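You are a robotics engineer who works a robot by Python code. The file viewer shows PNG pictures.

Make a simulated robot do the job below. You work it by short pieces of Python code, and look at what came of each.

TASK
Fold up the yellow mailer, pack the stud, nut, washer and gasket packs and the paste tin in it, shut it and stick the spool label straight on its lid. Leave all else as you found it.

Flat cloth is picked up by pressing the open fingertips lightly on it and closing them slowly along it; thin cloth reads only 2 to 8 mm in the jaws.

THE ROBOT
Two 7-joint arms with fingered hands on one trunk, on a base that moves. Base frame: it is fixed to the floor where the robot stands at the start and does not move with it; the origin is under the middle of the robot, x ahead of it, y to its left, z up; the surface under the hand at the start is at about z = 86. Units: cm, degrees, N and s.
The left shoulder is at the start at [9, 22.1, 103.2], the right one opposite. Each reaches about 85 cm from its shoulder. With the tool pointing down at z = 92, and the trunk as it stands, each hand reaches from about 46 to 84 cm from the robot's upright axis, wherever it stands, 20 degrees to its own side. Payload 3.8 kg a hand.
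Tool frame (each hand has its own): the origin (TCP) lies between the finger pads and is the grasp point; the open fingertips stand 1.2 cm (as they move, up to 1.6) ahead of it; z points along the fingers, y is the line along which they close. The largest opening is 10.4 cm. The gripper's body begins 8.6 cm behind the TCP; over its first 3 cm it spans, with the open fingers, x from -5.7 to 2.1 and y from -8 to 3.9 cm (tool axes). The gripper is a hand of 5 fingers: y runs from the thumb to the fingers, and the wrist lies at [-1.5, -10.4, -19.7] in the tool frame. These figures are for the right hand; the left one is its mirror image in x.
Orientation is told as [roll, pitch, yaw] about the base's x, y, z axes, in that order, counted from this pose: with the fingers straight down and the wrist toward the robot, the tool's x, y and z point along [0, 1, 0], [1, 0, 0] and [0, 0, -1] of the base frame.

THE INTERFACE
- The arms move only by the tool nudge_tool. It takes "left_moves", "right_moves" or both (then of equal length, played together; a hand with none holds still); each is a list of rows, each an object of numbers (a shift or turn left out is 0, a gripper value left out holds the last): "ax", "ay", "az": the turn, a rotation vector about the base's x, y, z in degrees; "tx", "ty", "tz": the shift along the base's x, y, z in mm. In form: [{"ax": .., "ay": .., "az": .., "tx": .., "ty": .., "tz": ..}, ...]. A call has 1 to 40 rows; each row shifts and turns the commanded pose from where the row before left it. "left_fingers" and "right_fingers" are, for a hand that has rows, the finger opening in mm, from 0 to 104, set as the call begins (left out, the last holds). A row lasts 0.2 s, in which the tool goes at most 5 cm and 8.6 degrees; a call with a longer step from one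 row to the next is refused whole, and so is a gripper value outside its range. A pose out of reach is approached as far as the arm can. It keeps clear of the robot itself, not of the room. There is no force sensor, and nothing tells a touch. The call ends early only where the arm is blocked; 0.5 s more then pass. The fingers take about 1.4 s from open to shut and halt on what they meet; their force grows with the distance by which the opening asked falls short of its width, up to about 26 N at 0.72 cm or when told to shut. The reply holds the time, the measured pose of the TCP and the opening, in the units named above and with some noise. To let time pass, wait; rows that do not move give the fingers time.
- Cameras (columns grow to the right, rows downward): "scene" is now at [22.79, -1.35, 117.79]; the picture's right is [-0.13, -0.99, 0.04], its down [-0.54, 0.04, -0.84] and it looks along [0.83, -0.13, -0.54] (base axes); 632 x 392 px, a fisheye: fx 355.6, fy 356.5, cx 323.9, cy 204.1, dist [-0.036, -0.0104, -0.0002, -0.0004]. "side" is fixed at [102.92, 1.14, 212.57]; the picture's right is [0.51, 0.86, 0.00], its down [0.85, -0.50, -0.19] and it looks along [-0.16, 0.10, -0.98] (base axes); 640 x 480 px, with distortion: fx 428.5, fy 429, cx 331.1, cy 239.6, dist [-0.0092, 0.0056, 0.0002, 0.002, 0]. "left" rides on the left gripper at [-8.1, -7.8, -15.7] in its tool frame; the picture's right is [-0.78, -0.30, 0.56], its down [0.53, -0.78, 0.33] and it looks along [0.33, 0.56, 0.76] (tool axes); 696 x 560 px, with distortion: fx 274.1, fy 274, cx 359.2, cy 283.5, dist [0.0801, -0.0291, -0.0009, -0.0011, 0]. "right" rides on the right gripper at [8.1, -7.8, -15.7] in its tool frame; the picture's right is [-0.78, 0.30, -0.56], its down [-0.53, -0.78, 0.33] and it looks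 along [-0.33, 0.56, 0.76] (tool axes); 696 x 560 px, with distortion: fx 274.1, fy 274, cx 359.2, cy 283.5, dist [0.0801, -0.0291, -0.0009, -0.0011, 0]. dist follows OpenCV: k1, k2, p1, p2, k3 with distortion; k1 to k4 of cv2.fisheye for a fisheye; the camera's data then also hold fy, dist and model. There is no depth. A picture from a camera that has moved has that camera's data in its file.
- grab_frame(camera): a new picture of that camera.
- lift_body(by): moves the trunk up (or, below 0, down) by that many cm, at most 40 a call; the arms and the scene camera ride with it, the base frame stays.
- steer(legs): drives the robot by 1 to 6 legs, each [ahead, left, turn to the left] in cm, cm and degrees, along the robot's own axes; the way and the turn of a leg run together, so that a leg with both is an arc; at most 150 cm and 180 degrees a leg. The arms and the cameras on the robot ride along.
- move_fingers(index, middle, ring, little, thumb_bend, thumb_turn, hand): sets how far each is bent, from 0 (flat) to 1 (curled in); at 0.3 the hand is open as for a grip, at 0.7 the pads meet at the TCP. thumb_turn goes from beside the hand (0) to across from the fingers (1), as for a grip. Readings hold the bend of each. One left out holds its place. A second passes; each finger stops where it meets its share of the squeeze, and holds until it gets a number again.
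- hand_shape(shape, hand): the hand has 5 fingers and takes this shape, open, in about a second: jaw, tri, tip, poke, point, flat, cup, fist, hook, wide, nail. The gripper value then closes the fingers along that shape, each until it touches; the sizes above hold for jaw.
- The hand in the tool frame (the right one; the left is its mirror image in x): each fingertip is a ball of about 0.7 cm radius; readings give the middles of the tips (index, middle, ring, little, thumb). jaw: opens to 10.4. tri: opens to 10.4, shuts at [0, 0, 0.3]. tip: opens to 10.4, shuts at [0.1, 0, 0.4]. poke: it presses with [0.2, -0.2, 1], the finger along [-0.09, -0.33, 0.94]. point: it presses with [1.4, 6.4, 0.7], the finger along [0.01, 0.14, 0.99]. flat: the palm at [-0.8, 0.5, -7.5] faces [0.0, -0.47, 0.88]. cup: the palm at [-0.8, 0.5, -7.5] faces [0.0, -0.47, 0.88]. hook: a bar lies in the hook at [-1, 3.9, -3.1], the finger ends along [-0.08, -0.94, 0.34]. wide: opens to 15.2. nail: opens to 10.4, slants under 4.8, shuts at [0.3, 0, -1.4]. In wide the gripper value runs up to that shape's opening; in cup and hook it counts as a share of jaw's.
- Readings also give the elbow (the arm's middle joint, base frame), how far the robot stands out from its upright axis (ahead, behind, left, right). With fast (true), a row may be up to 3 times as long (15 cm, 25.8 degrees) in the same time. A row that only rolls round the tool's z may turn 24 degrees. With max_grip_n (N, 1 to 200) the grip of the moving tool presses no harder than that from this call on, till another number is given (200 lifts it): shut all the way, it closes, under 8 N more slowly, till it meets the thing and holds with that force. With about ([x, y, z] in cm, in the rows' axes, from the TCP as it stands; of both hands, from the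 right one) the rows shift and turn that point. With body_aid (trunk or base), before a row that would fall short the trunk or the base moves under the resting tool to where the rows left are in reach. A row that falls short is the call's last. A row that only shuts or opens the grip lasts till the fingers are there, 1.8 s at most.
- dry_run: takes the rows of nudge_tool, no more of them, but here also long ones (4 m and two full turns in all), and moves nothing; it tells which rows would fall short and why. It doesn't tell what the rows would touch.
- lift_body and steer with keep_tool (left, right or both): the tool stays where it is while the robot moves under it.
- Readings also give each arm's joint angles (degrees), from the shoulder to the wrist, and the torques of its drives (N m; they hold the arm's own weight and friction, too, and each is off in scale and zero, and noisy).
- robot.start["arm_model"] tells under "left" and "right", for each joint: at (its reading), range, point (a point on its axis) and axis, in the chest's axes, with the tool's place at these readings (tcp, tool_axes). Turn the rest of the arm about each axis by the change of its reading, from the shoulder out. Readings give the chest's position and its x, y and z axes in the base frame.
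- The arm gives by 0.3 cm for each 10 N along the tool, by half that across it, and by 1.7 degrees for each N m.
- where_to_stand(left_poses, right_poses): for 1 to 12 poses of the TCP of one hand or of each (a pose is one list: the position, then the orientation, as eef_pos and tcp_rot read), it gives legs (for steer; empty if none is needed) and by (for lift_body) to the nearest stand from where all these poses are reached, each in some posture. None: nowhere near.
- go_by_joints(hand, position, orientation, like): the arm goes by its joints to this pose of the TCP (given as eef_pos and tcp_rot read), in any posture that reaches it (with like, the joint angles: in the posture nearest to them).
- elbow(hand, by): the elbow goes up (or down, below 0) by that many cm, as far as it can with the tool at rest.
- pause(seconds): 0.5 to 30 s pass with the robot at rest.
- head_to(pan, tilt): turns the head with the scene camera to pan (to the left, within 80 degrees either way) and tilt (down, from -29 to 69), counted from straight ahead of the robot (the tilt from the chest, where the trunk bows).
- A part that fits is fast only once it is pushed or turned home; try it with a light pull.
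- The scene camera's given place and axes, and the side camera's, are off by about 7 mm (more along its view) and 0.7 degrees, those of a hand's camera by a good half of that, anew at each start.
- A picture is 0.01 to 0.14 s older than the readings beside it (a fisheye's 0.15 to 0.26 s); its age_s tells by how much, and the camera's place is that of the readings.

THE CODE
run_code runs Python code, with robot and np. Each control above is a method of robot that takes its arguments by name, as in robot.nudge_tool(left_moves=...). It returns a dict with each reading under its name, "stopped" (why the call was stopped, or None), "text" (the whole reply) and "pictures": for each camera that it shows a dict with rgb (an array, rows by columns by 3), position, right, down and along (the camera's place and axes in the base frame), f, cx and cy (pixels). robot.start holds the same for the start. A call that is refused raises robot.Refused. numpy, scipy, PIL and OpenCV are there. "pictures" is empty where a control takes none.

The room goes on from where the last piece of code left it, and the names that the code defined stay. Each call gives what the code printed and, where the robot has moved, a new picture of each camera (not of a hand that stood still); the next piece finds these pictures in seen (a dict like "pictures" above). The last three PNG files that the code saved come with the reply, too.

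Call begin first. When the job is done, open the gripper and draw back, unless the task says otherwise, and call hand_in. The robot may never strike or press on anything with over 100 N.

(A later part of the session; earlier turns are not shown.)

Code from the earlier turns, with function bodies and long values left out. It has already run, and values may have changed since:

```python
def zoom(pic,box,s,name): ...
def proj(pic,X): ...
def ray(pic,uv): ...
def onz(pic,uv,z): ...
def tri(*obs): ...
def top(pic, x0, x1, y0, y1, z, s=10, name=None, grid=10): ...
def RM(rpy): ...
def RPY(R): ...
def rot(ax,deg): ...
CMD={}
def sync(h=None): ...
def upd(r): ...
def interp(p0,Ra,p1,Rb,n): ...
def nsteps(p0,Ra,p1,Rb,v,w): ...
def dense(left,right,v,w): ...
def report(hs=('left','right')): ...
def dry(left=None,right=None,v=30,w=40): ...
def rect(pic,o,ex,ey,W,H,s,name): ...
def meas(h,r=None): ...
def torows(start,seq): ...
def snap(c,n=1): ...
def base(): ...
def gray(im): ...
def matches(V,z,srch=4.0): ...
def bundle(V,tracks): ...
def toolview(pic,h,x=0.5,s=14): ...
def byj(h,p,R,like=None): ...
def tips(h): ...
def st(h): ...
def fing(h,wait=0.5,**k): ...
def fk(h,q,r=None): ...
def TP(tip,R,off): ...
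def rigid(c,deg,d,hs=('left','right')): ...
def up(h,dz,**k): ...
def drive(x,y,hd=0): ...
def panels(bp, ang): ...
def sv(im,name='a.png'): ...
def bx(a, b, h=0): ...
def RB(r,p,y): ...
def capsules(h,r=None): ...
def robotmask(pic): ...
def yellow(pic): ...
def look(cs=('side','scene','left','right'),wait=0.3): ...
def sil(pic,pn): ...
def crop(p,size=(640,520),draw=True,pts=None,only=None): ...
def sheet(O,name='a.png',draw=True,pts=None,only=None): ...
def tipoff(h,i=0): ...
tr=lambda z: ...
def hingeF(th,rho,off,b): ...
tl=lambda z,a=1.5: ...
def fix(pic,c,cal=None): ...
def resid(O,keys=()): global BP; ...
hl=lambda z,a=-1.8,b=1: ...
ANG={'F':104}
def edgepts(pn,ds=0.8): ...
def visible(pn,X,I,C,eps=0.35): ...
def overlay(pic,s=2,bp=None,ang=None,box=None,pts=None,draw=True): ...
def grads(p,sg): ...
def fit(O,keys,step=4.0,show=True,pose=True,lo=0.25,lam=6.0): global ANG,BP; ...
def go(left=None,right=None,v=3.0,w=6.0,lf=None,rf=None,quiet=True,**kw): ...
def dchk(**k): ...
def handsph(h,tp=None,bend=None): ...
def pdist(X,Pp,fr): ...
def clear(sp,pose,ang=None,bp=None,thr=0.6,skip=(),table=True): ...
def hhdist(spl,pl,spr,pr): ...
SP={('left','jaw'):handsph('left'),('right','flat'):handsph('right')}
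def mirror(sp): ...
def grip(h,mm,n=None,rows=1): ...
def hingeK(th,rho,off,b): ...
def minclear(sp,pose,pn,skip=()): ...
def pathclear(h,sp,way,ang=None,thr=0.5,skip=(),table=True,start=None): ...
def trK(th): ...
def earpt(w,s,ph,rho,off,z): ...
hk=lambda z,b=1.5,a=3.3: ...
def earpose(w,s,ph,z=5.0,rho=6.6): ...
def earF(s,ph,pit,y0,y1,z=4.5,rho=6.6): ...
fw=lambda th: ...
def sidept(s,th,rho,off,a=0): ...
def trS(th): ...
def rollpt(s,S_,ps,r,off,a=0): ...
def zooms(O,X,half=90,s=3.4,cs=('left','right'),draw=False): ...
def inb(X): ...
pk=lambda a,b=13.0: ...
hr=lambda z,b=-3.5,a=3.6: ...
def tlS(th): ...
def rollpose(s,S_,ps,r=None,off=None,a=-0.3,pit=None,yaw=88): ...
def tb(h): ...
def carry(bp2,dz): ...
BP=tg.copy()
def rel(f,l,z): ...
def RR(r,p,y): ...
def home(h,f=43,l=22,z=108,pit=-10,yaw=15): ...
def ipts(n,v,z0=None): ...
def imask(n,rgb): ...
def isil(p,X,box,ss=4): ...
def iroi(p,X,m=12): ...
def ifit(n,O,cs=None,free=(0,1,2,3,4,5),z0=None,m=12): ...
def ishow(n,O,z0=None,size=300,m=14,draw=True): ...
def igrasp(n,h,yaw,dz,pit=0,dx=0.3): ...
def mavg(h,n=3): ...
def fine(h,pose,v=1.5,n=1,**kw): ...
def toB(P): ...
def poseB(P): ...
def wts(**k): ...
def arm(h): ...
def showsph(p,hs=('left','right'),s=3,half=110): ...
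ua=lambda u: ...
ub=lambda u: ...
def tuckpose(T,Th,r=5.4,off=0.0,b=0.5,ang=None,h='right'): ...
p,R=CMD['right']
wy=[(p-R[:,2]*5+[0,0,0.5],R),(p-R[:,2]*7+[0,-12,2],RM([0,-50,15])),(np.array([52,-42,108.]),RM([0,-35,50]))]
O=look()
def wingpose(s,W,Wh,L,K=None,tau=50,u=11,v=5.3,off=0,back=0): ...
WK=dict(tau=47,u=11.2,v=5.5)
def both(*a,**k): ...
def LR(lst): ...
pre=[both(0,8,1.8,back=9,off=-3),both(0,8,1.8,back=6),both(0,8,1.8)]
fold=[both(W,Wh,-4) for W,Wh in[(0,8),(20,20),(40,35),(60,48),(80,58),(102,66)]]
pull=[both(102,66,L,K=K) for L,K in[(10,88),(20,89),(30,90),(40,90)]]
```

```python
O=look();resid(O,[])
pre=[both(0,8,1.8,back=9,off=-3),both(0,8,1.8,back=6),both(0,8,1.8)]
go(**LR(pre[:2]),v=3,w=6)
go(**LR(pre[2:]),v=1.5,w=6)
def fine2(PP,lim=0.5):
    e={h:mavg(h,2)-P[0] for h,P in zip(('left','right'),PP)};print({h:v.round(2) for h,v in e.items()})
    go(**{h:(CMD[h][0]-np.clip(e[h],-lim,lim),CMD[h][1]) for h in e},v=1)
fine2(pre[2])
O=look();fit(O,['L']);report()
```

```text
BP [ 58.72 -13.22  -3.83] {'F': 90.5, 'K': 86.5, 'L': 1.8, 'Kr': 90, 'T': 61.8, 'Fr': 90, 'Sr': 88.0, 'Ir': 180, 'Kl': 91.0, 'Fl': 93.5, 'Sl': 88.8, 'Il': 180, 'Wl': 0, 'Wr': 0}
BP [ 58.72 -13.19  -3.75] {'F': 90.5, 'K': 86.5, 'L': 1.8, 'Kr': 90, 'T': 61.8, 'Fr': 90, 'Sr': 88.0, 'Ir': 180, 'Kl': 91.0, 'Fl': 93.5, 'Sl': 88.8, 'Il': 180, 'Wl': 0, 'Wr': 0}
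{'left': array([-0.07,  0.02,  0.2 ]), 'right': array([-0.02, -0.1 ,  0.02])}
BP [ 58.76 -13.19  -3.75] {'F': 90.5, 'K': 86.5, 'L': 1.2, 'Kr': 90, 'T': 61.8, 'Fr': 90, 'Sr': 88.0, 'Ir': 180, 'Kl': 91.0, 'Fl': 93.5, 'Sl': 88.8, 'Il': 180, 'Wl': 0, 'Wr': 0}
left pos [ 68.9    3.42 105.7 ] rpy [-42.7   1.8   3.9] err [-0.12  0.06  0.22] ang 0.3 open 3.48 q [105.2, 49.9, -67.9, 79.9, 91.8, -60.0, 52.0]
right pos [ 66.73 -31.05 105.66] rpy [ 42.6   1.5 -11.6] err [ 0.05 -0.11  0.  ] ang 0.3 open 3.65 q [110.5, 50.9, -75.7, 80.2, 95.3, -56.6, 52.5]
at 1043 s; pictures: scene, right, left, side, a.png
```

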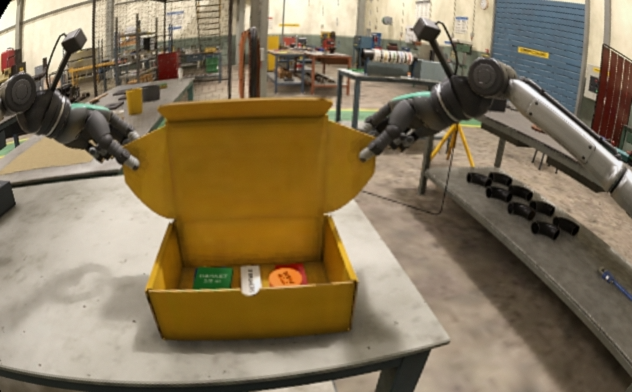

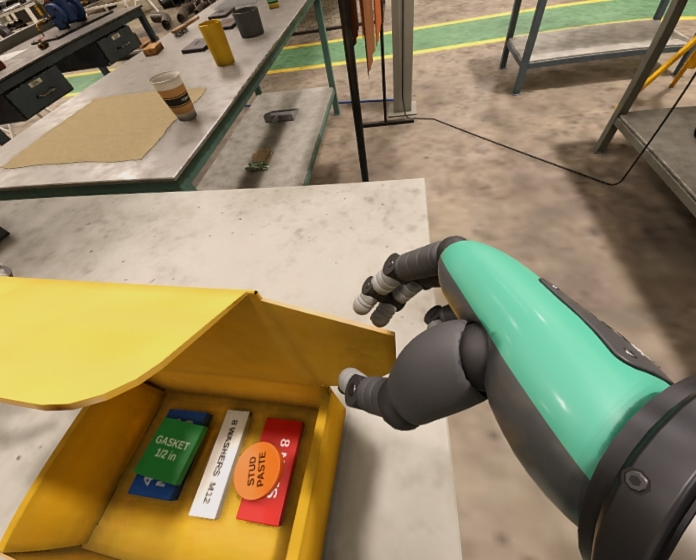

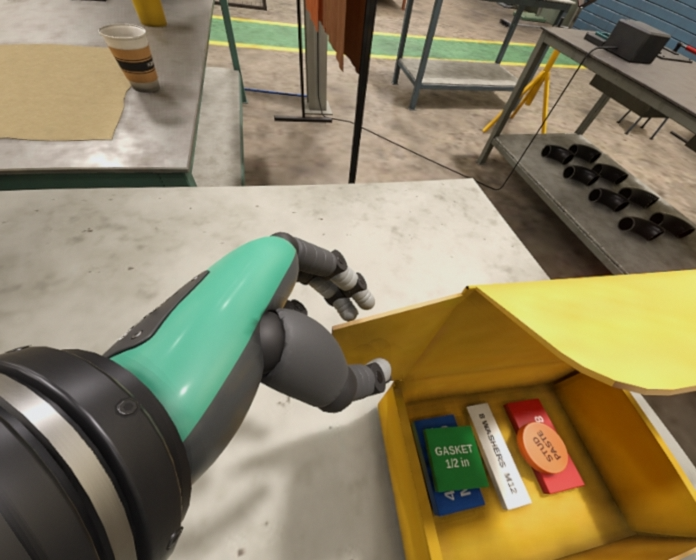

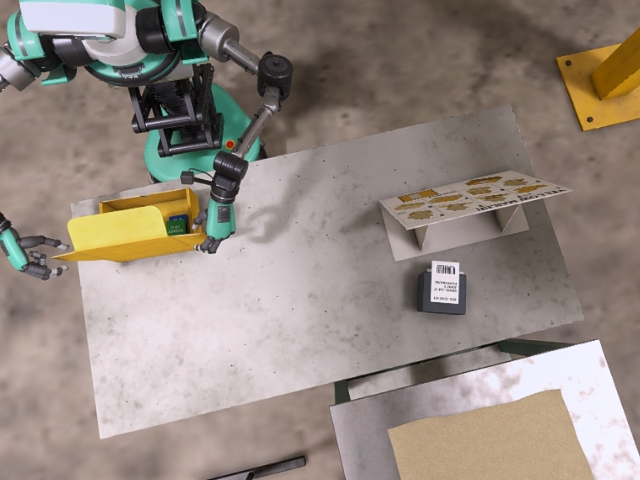

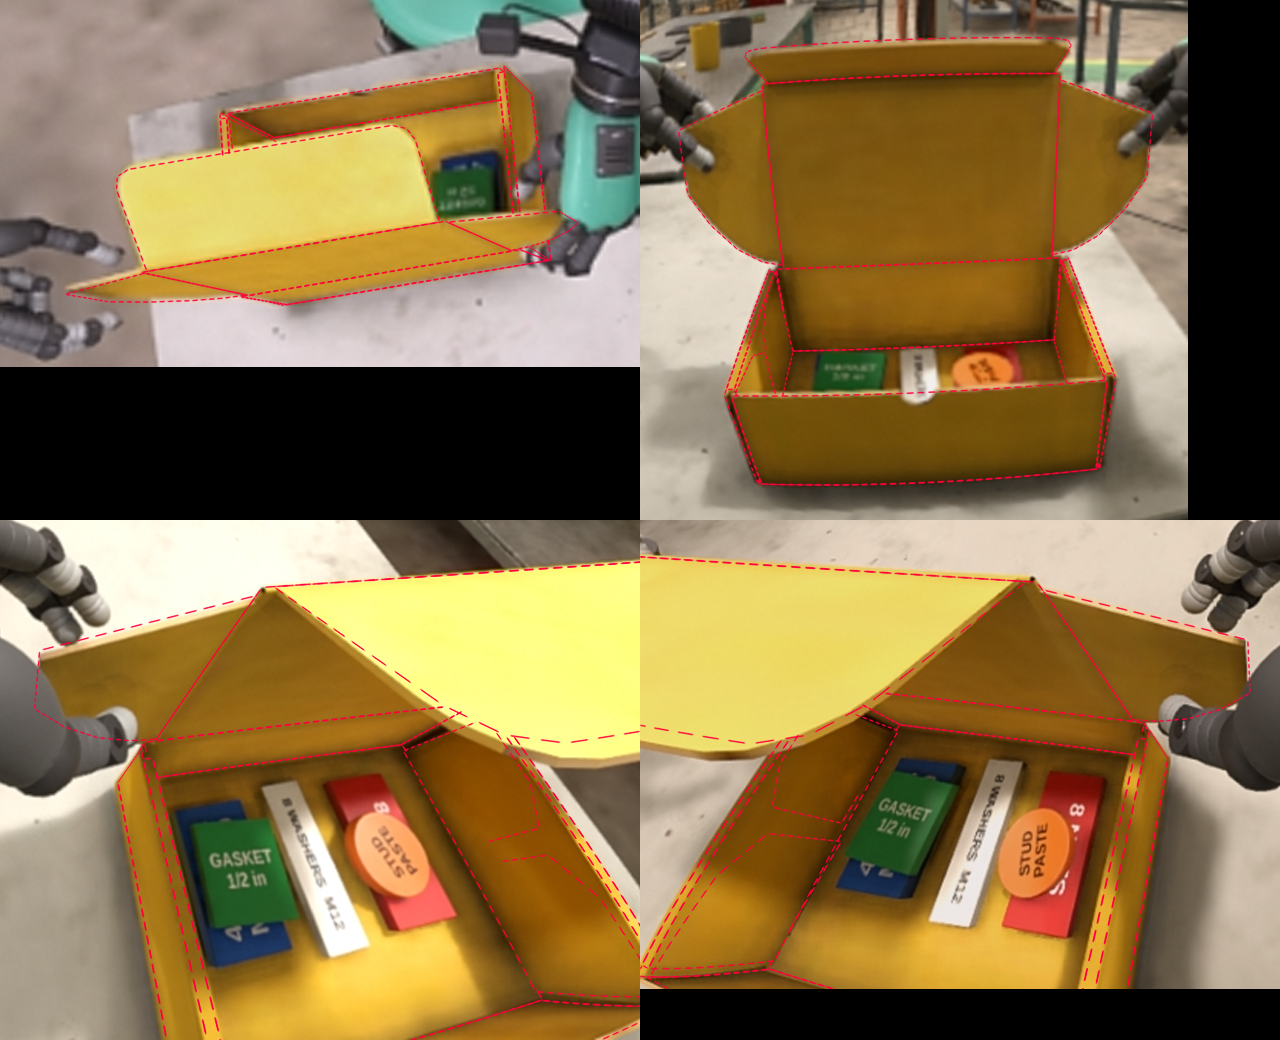

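```python
def grip2(mm,n=None,rows=2):
    kw={} if n is None else {'max_grip_n':n}
    r=upd(robot.nudge_tool(left_moves=[{'tx':0}]*rows,right_moves=[{'tx':0}]*rows,left_fingers=mm,right_fingers=mm,**kw));print('open',r['left_opening'],r['right_opening'])
def lead(PP,e):
    bv=rot([0,0,1],BP[2])[:,1];return [(P[0]-s*e*bv,P[1]) for s,P in zip((1,-1),PP)]
ANG.update(K=86.5,L=1.5);BP0=BP.copy()
grip2(12,200);grip2(0,20,3)
wy=[lead(both(W,Wh,L),e) for W,Wh,L,e in[(0,8,-3,0),(8,13,-4,0.15),(16,19,-4,0.3),(25,25,-4,0.4),(35,32,-4,0.45),(45,38,-4,0.45),(52,43,-4,0.45)]]
go(**LR(wy),v=0.7,w=3.5)
ANG.update(Wl=48,Wr=48,L=-2)
O=look();fit(O,['K','L','Wl','Wr'],step=6);report()
```

```text
open 1.25 1.1
open 0.12 0.01
BP [ 58.71 -13.3   -3.64] {'F': 90.5, 'K': 81.2, 'L': 2.1, 'Kr': 90, 'T': 61.8, 'Fr': 90, 'Sr': 88.0, 'Ir': 180, 'Kl': 91.0, 'Fl': 93.5, 'Sl': 88.8, 'Il': 180, 'Wl': 54.8, 'Wr': 52.1}
left pos [ 65.61   1.53 106.2 ] rpy [-37.9   5.5  39.9] err [-0.03  0.45  0.05] ang 0.4 open 0.06 q [116.5, 47.7, -78.6, 98.7, 64.3, -79.9, 109.2]
right pos [ 63.77 -28.65 106.22] rpy [ 37.8   5.4 -47.6] err [ 0.05 -0.42  0.07] ang 0.6 open 0.01 q [122.8, 47.7, -86.5, 98.5, 67.4, -76.7, 111.2]
at 1051 s; pictures: scene, right, left, side, a.png
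```

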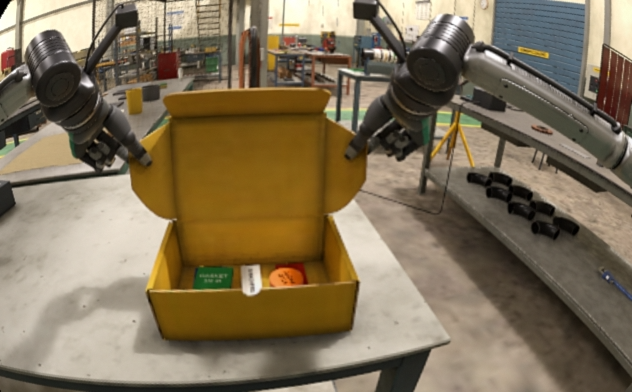

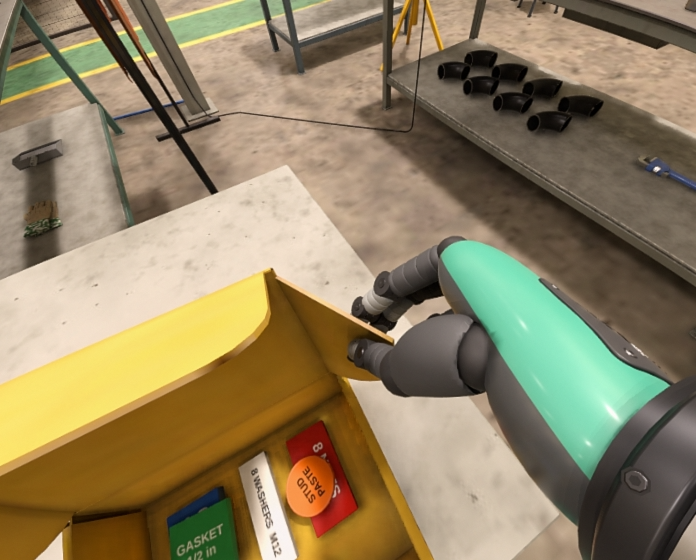

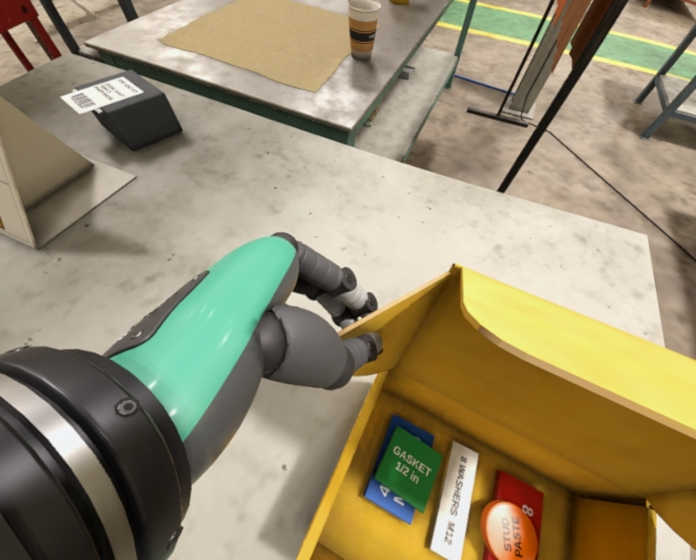

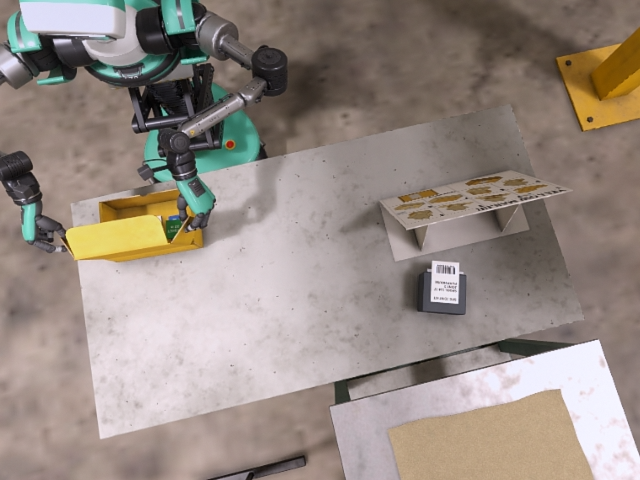

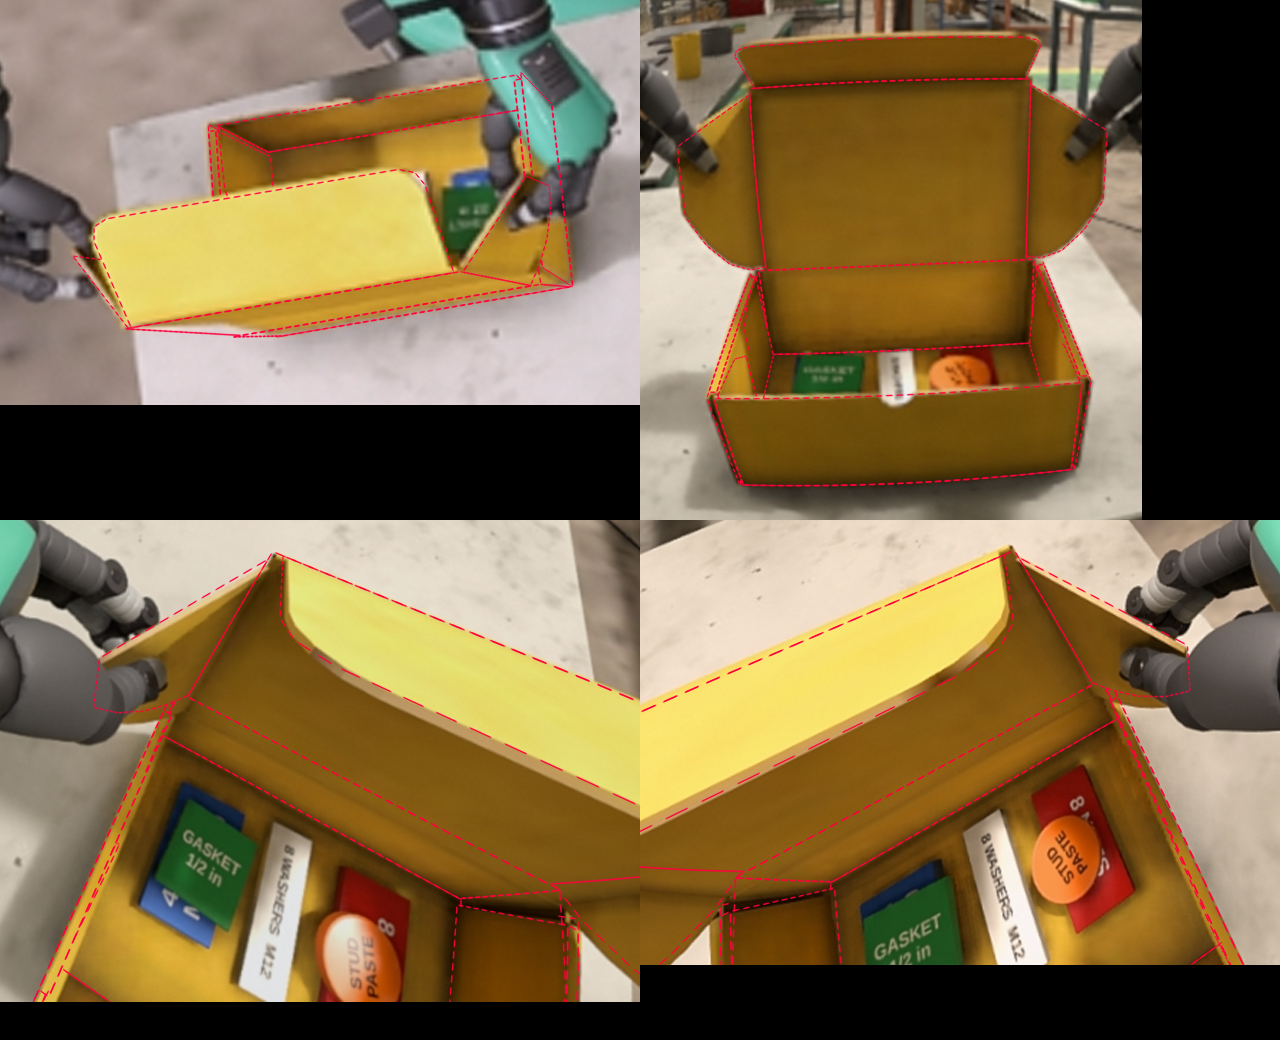

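```python
BP=BP0.copy();ANG.update(K=86.5)
wy=[lead(both(W,Wh,L),e) for W,Wh,L,e in[(60,48,-4,0.45),(70,53,-4,0.45),(80,58,-4,0.45),(90,62,-4,0.45),(98,66,-4,0.45)]]
dchk(**LR(wy));go(**LR(wy),v=0.7,w=3.5)
ANG.update(Wl=98,Wr=98,L=-4)
O=look();fit(O,['L','Wl','Wr'],step=4);report();arm('left');arm('right')
```

```text
left pos [ 64.23  -2.31 106.43] rpy [-36.1   2.6  63.6] err [-0.04  0.68  0.13] ang 1.2 open 0.06 q [119.6, 31.7, -82.8, 94.9, 55.7, -102.0, 134.8]
right pos [ 62.83 -24.68 106.41] rpy [ 35.6   2.3 -71.2] err [-0.06 -0.66  0.11] ang 1.5 open 0.01 q [125.6, 31.2, -90.2, 94.1, 60.8, -98.5, 136.9]
BP [ 59.21 -13.71  -3.15] {'F': 90.5, 'K': 86.5, 'L': -6.0, 'Kr': 90, 'T': 61.8, 'Fr': 90, 'Sr': 88.0, 'Ir': 180, 'Kl': 91.0, 'Fl': 93.5, 'Sl': 88.8, 'Il': 180, 'Wl': 92.5, 'Wr': 96.0}
left pos [ 64.25  -2.26 106.45] rpy [-36.3   2.7  63.9] err [-0.01  0.73  0.15] ang 1.5 open 0.03 q [119.6, 31.7, -82.8, 94.9, 55.7, -102.1, 135.1]
right pos [ 62.89 -24.78 106.47] rpy [ 35.5   2.5 -71.6] err [ 0.   -0.77  0.17] ang 1.8 open 0.01 q [125.5, 31.2, -90.2, 93.9, 61.0, -98.7, 137.0]
left shoulder [  8.6  12.1 106.2] elbow [ 34.9  23.3 113.3] wrist [ 48.5  -5.4 122.1]
right shoulder [  5.7 -32.  106.2] elbow [ 29.5 -46.4 115.6] wrist [ 47.8 -19.6 122.1]
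at 1055 s; pictures: scene, right, left, side, a.png
```

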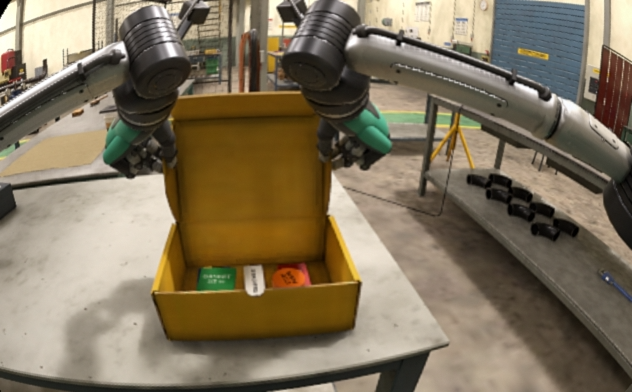

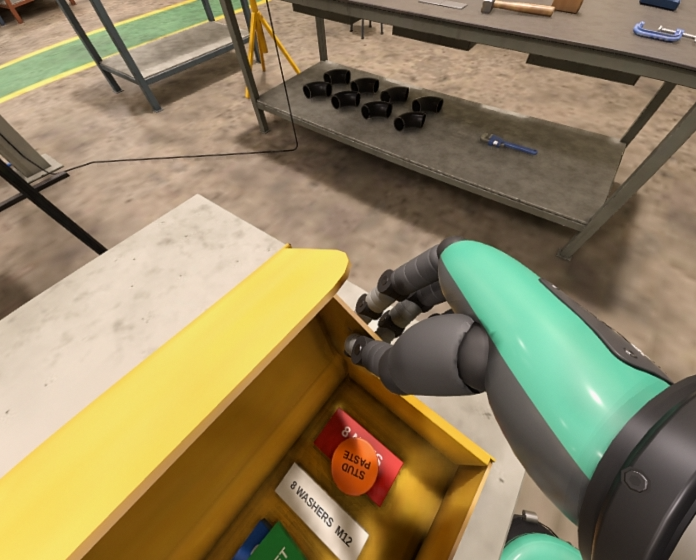

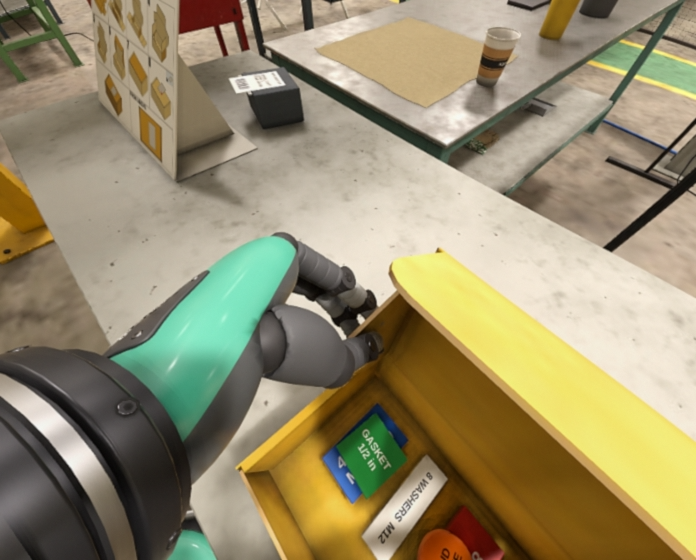

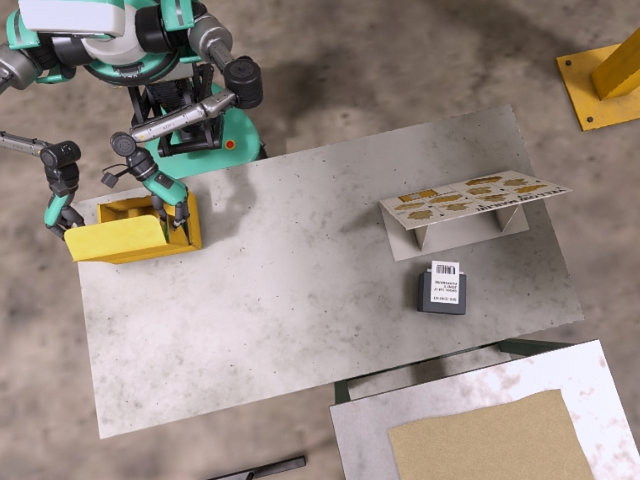

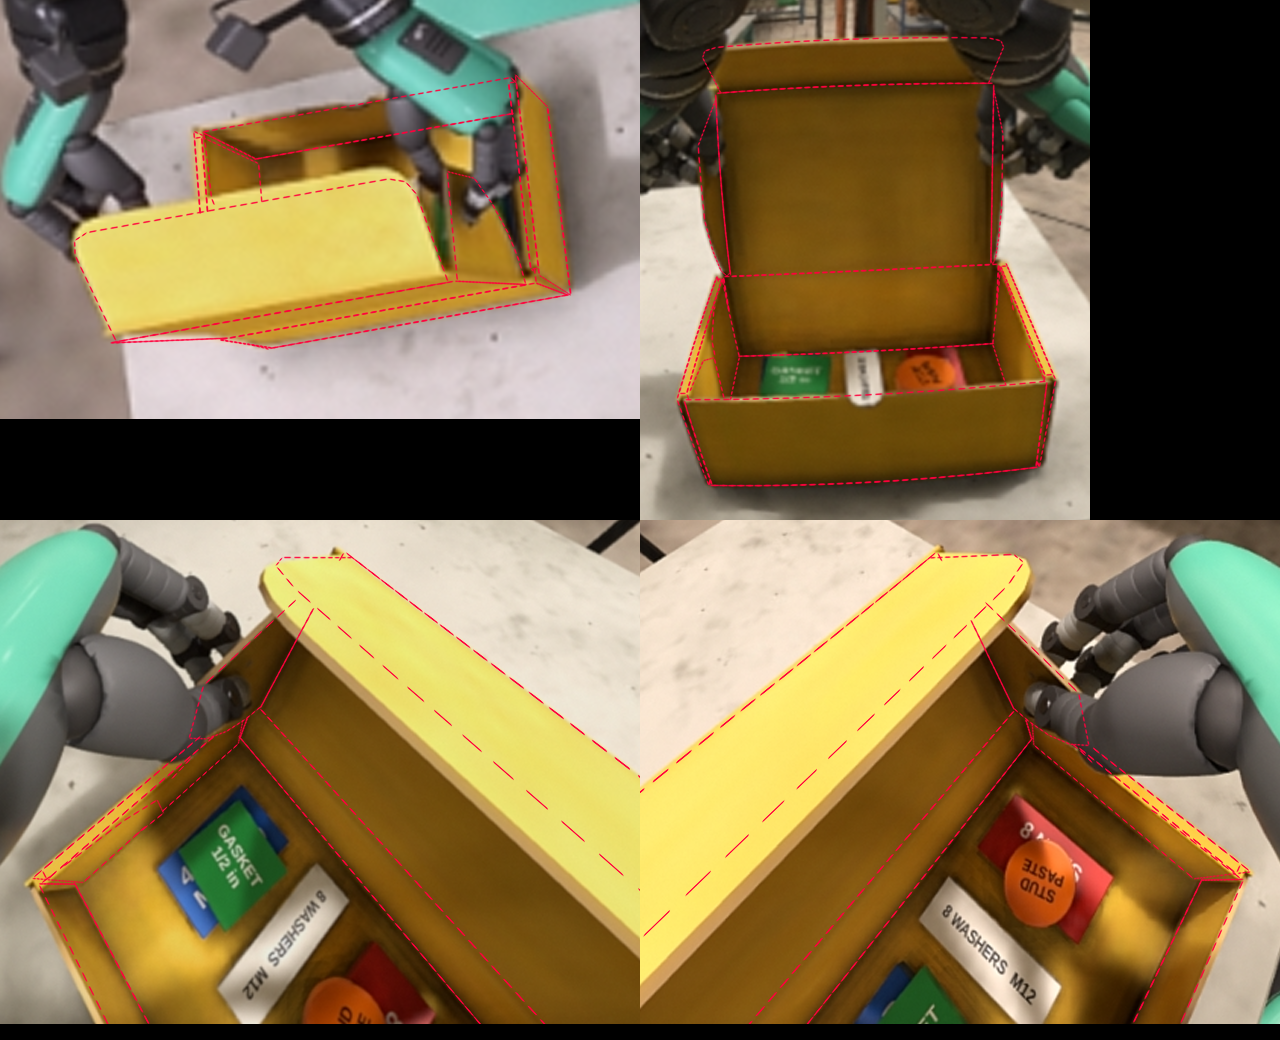

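```python
bv=rot([0,0,1],BP[2])[:,1]
go(left=(CMD['left'][0]-0.45*bv,CMD['left'][1]),right=(CMD['right'][0]+0.25*bv,CMD['right'][1]),v=0.3)
ANG.update(T=66,Wl=96,Wr=98)
O=look();fit(O,['L','T','Wl','Wr'],step=2,show=False)
G0={h:CMD[h] for h in('left','right')};A1=dict(ANG);BP1=BP.copy()
def lidmove(P,L,K):
    f0=panels(BP1,A1)['L'][1];f1=panels(BP1,dict(A1,L=L,K=K))['L'][1]
    M0=np.c_[f0[1],f0[2],f0[3]];M1=np.c_[f1[1],f1[2],f1[3]];Q=M1@M0.T
    return (f1[0]+Q@(P[0]-f0[0]),Q@P[1])
def pullto(lst): return {h:[lidmove(G0[h],L,K) for L,K in lst] for h in G0}
wy=pullto([(0,87),(5,88),(10,89),(15,89.5),(20,90)]);dchk(**wy);go(**wy,v=0.8,w=3)
ANG.update(L=20,K=90)
O=look();fit(O,['K','L','Wl','Wr'],step=3);report()
```

```text
left pos [ 64.24  -2.78 106.63] rpy [-36.1   2.5  64. ] err [-0.    0.66  0.33] ang 1.7 open 0.25 q [119.7, 30.9, -82.8, 94.4, 55.6, -102.5, 135.2]
right pos [ 63.09 -24.68 106.43] rpy [ 35.3   2.6 -71.8] err [ 0.19 -0.91  0.13] ang 2.1 open 0.01 q [125.5, 30.8, -90.1, 93.6, 61.1, -99.0, 137.2]
BP [ 59.29 -13.71  -2.1 ] {'F': 90.5, 'K': 86.5, 'L': -6.0, 'Kr': 90, 'T': 64.0, 'Fr': 90, 'Sr': 88.0, 'Ir': 180, 'Kl': 91.0, 'Fl': 93.5, 'Sl': 88.8, 'Il': 180, 'Wl': 94, 'Wr': 97.2}
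left pos [ 58.53  -2.55 103.13] rpy [-62.6  -9.2  65.6] err [0.08 0.68 0.41] ang 1.7 open 0.14 q [118.3, 40.3, -95.8, 126.1, 26.9, -105.3, 163.7]
right pos [ 57.3  -24.26 102.64] rpy [ 62.8  -7.9 -72.7] err [ 0.1  -0.71  0.21] ang 1.8 open 0.01 q [124.6, 40.7, -102.3, 126.5, 30.9, -101.5, 168.6]
BP [ 59.62 -13.66  -1.43] {'F': 90.5, 'K': 90, 'L': 20, 'Kr': 90, 'T': 64.0, 'Fr': 90, 'Sr': 88.0, 'Ir': 180, 'Kl': 91.0, 'Fl': 93.5, 'Sl': 88.8, 'Il': 180, 'Wl': 93.2, 'Wr': 63.5}
left pos [ 58.49  -2.54 103.14] rpy [-62.7  -9.2  65.6] err [0.03 0.69 0.42] ang 1.7 open 0.14 q [118.3, 40.3, -95.8, 126.2, 26.9, -105.3, 163.8]
right pos [ 57.26 -24.25 102.64] rpy [ 62.8  -7.9 -72.7] err [ 0.07 -0.7   0.21] ang 1.8 open 0.01 q [124.6, 40.7, -102.3, 126.4, 30.9, -101.5, 168.6]
at 1059 s; pictures: scene, right, left, side, a.png
```

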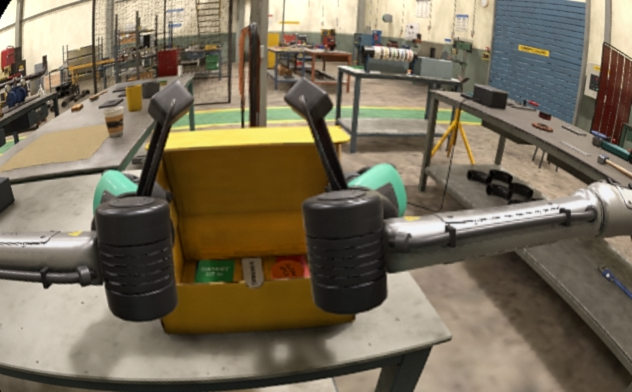

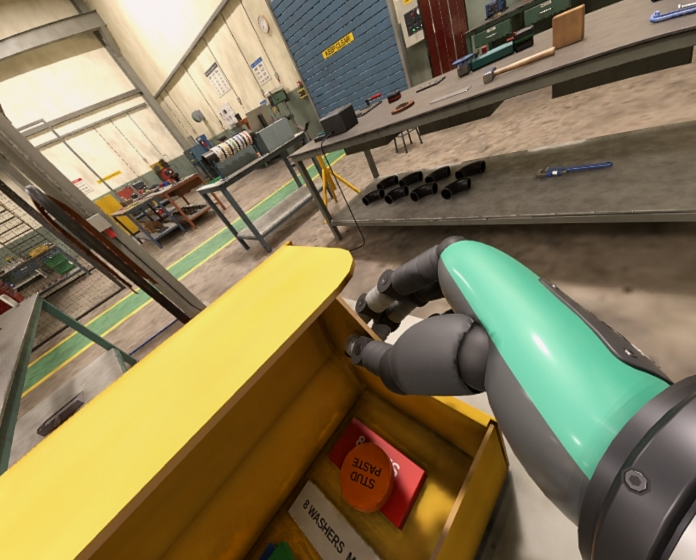

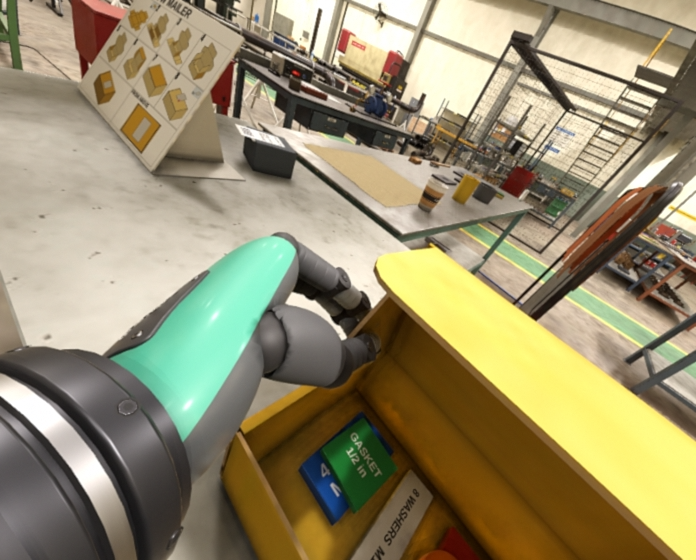

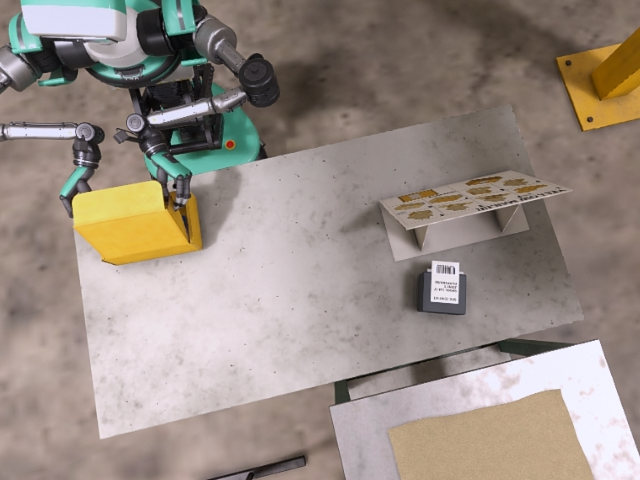

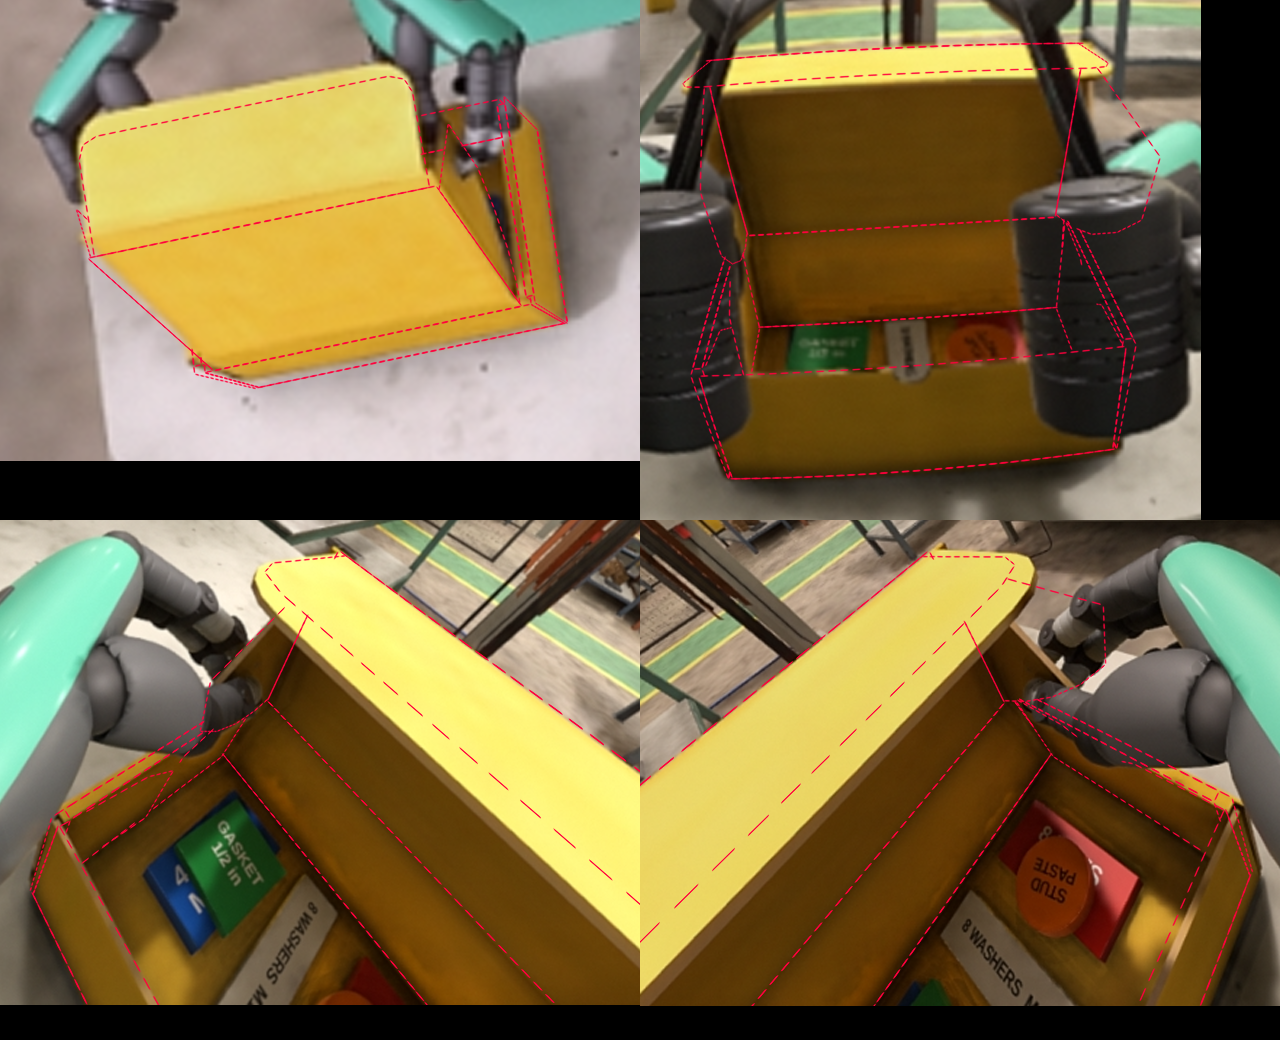

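```python
ANG.update(Wl=94,Wr=96,L=21)
for lst in ([(25,90),(30,90)],[(25,90),(30,90),(35,90)],[(25,90),(30,90),(35,90),(40,90)]):
    print(dry(**pullto(lst),v=0.8,w=3).split('\n')[0])
for h in G0: print(h,clear(handsph(h),lidmove(G0[h],40,90),dict(ANG,L=40),thr=2,skip=('Wl','Wr')))
arm('left');arm('right')
```

```text
every row is in reach
every row is in reach
every row is in reach
left {'F:ring': 1.9, 'F:lit': 1.3, 'Fl:lit': 1.5, 'Sl:ring': 1.6, 'Sl:lit': 0.9, 'Ml:ring': 1.7, 'Ml:lit': 1.1, 'Il:ring': 1.8, 'Il:lit': 1.4}
right {'F:ring': 1.3, 'F:lit': 0.6, 'Fr:ring': 1.6, 'Fr:lit': 0.8, 'Sr:ring': 1.1, 'Sr:lit': 0.2, 'Mr:ring': 1.1, 'Mr:lit': 0.5, 'Ir:ring': 1.2, 'Ir:lit': 0.8}
left shoulder [  8.9  12.1 105.2] elbow [ 33.6  27.2 110.8] wrist [ 37.1  -5.5 109. ]
right shoulder [  6.  -32.  105.2] elbow [ 27.3 -50.1 112.7] wrist [ 36.5 -18.9 108.8]
at 1059 s; pictures: scene, side
```

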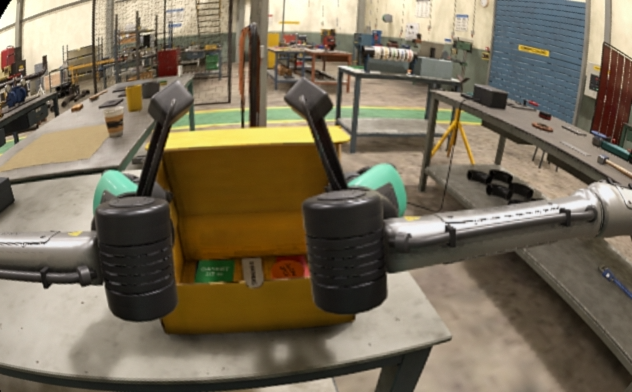

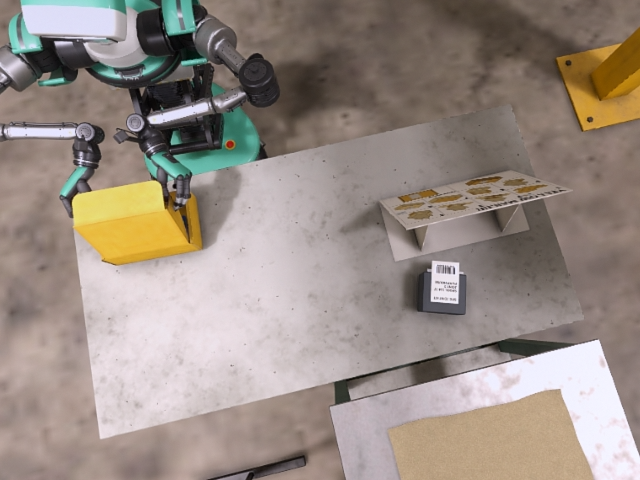

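```python
wy={h:[(lidmove(G0[h],L,90)[0],lidmove(G0[h],Lr,90)[1]) for L,Lr in[(25,24),(30,27),(34,30),(38,32)]] for h in G0}
dchk(**wy);go(**wy,v=0.7,w=3)
bv=rot([0,0,1],BP[2])[:,1]
go(left=(CMD['left'][0]+0.9*bv,CMD['left'][1]),right=(CMD['right'][0]-1.1*bv,CMD['right'][1]),v=0.3)
ANG.update(L=38,Wl=90,Wr=90)
O=look();fit(O,['L'],step=3);report()
```

```text
left pos [56.29 -2.67 99.96] rpy [-74.9 -13.9  68. ] err [-0.09  0.48  0.57] ang 1.7 open 0.19 q [104.5, 40.5, -97.2, 131.5, 0.5, -112.1, 167.0]
right pos [ 55.01 -24.27  99.34] rpy [ 75.2 -11.9 -74.7] err [-0.22 -0.79  0.38] ang 1.5 open 0.01 q [109.4, 41.8, -102.3, 132.1, 3.9, -109.5, 172.9]
right pos [ 55.04 -24.98  99.47] rpy [ 75.3 -11.9 -73.8] err [-0.17 -0.39  0.51] ang 0.7 open 0.01 q [101.9, 45.1, -96.4, 133.0, -1.2, -107.0, 167.9]
BP [ 59.4  -14.11  -2.66] {'F': 90.5, 'K': 90, 'L': 37.2, 'Kr': 90, 'T': 64.0, 'Fr': 90, 'Sr': 88.0, 'Ir': 180, 'Kl': 91.0, 'Fl': 93.5, 'Sl': 88.8, 'Il': 180, 'Wl': 90, 'Wr': 90}
left pos [56.34 -1.81 99.76] rpy [-74.5 -13.6  67.4] err [-0.06  0.44  0.37] ang 1.2 open 0.03 q [97.0, 43.2, -91.3, 132.5, -4.2, -109.9, 162.2]
right pos [ 54.97 -25.01  99.25] rpy [ 75.3 -11.8 -73.8] err [-0.23 -0.42  0.29] ang 0.7 open 0.01 q [101.9, 45.3, -96.4, 133.1, -1.2, -106.9, 168.0]
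at 1063 s; pictures: scene, right, left, side, a.png
```

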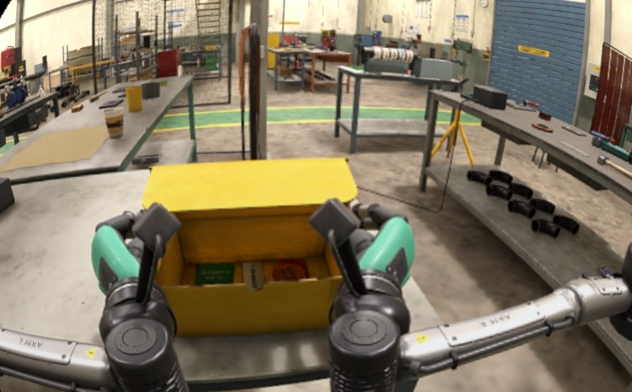

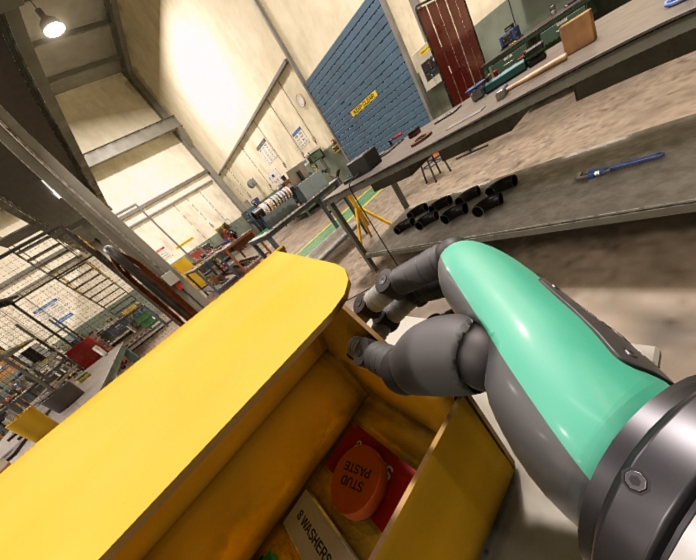

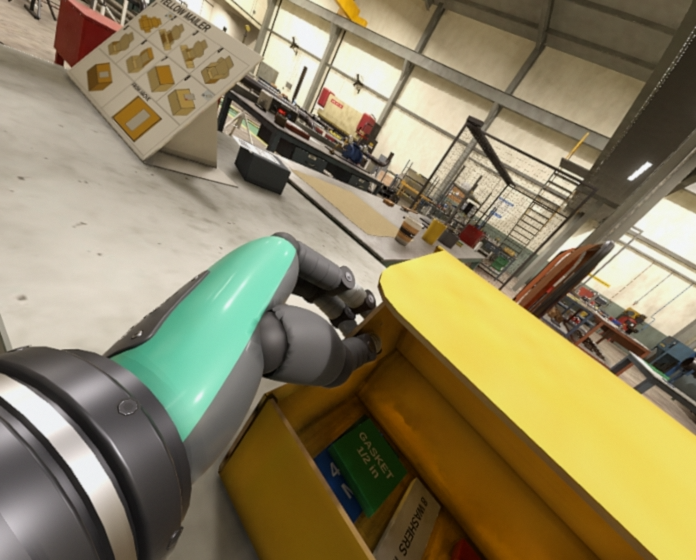

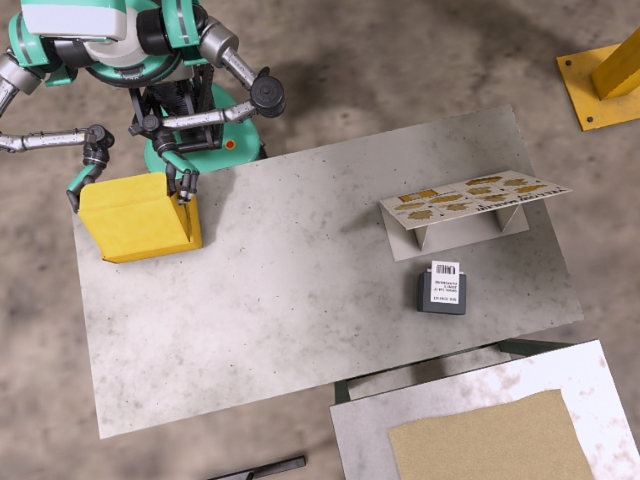

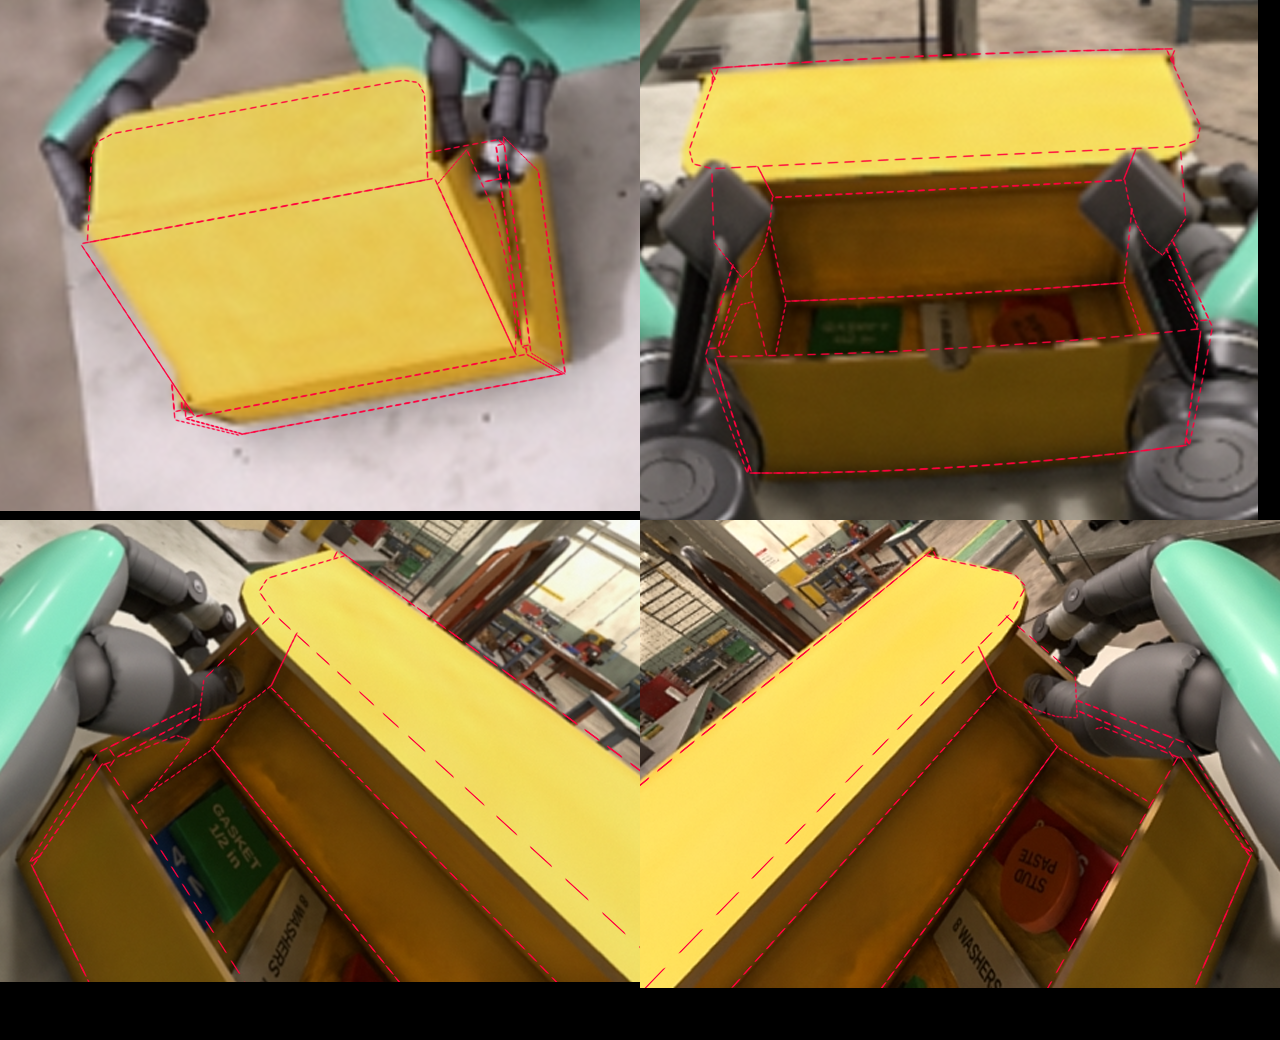

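```python
bv=rot([0,0,1],BP[2])[:,1]
go(left=(CMD['left'][0]+0.3*bv,CMD['left'][1]),right=(CMD['right'][0]-0.3*bv,CMD['right'][1]),v=0.3)
grip2(9,200,3);grip2(22,None,3)
BP=np.array([58.9,-13.9,-2.8])
O=look();fit(O,['K','L'],step=3);report()
```

```text
right pos [ 55.16 -25.27  99.44] rpy [ 75.3 -12.  -73.7] err [-0.03 -0.39  0.48] ang 0.6 open 0.01 q [100.1, 46.1, -94.8, 133.3, -2.3, -106.4, 166.7]
open 0.82 0.83
open 2.25 2.13
BP [ 58.67 -13.45  -2.8 ] {'F': 90.5, 'K': 81, 'L': 34.2, 'Kr': 90, 'T': 64.0, 'Fr': 90, 'Sr': 88.0, 'Ir': 180, 'Kl': 91.0, 'Fl': 93.5, 'Sl': 88.8, 'Il': 180, 'Wl': 90, 'Wr': 90}
left pos [56.29 -2.07 99.56] rpy [-74.1 -14.1  66.2] err [-0.13 -0.12  0.17] ang 0.2 open 2.24 q [95.0, 43.6, -89.7, 132.6, -5.6, -108.7, 160.4]
right pos [ 55.19 -24.84  99.01] rpy [ 74.7 -12.2 -72.8] err [0.   0.04 0.05] ang 0.4 open 2.16 q [99.9, 45.9, -94.9, 133.1, -2.5, -105.7, 166.4]
at 1068 s; pictures: scene, right, left, side, a.png
```

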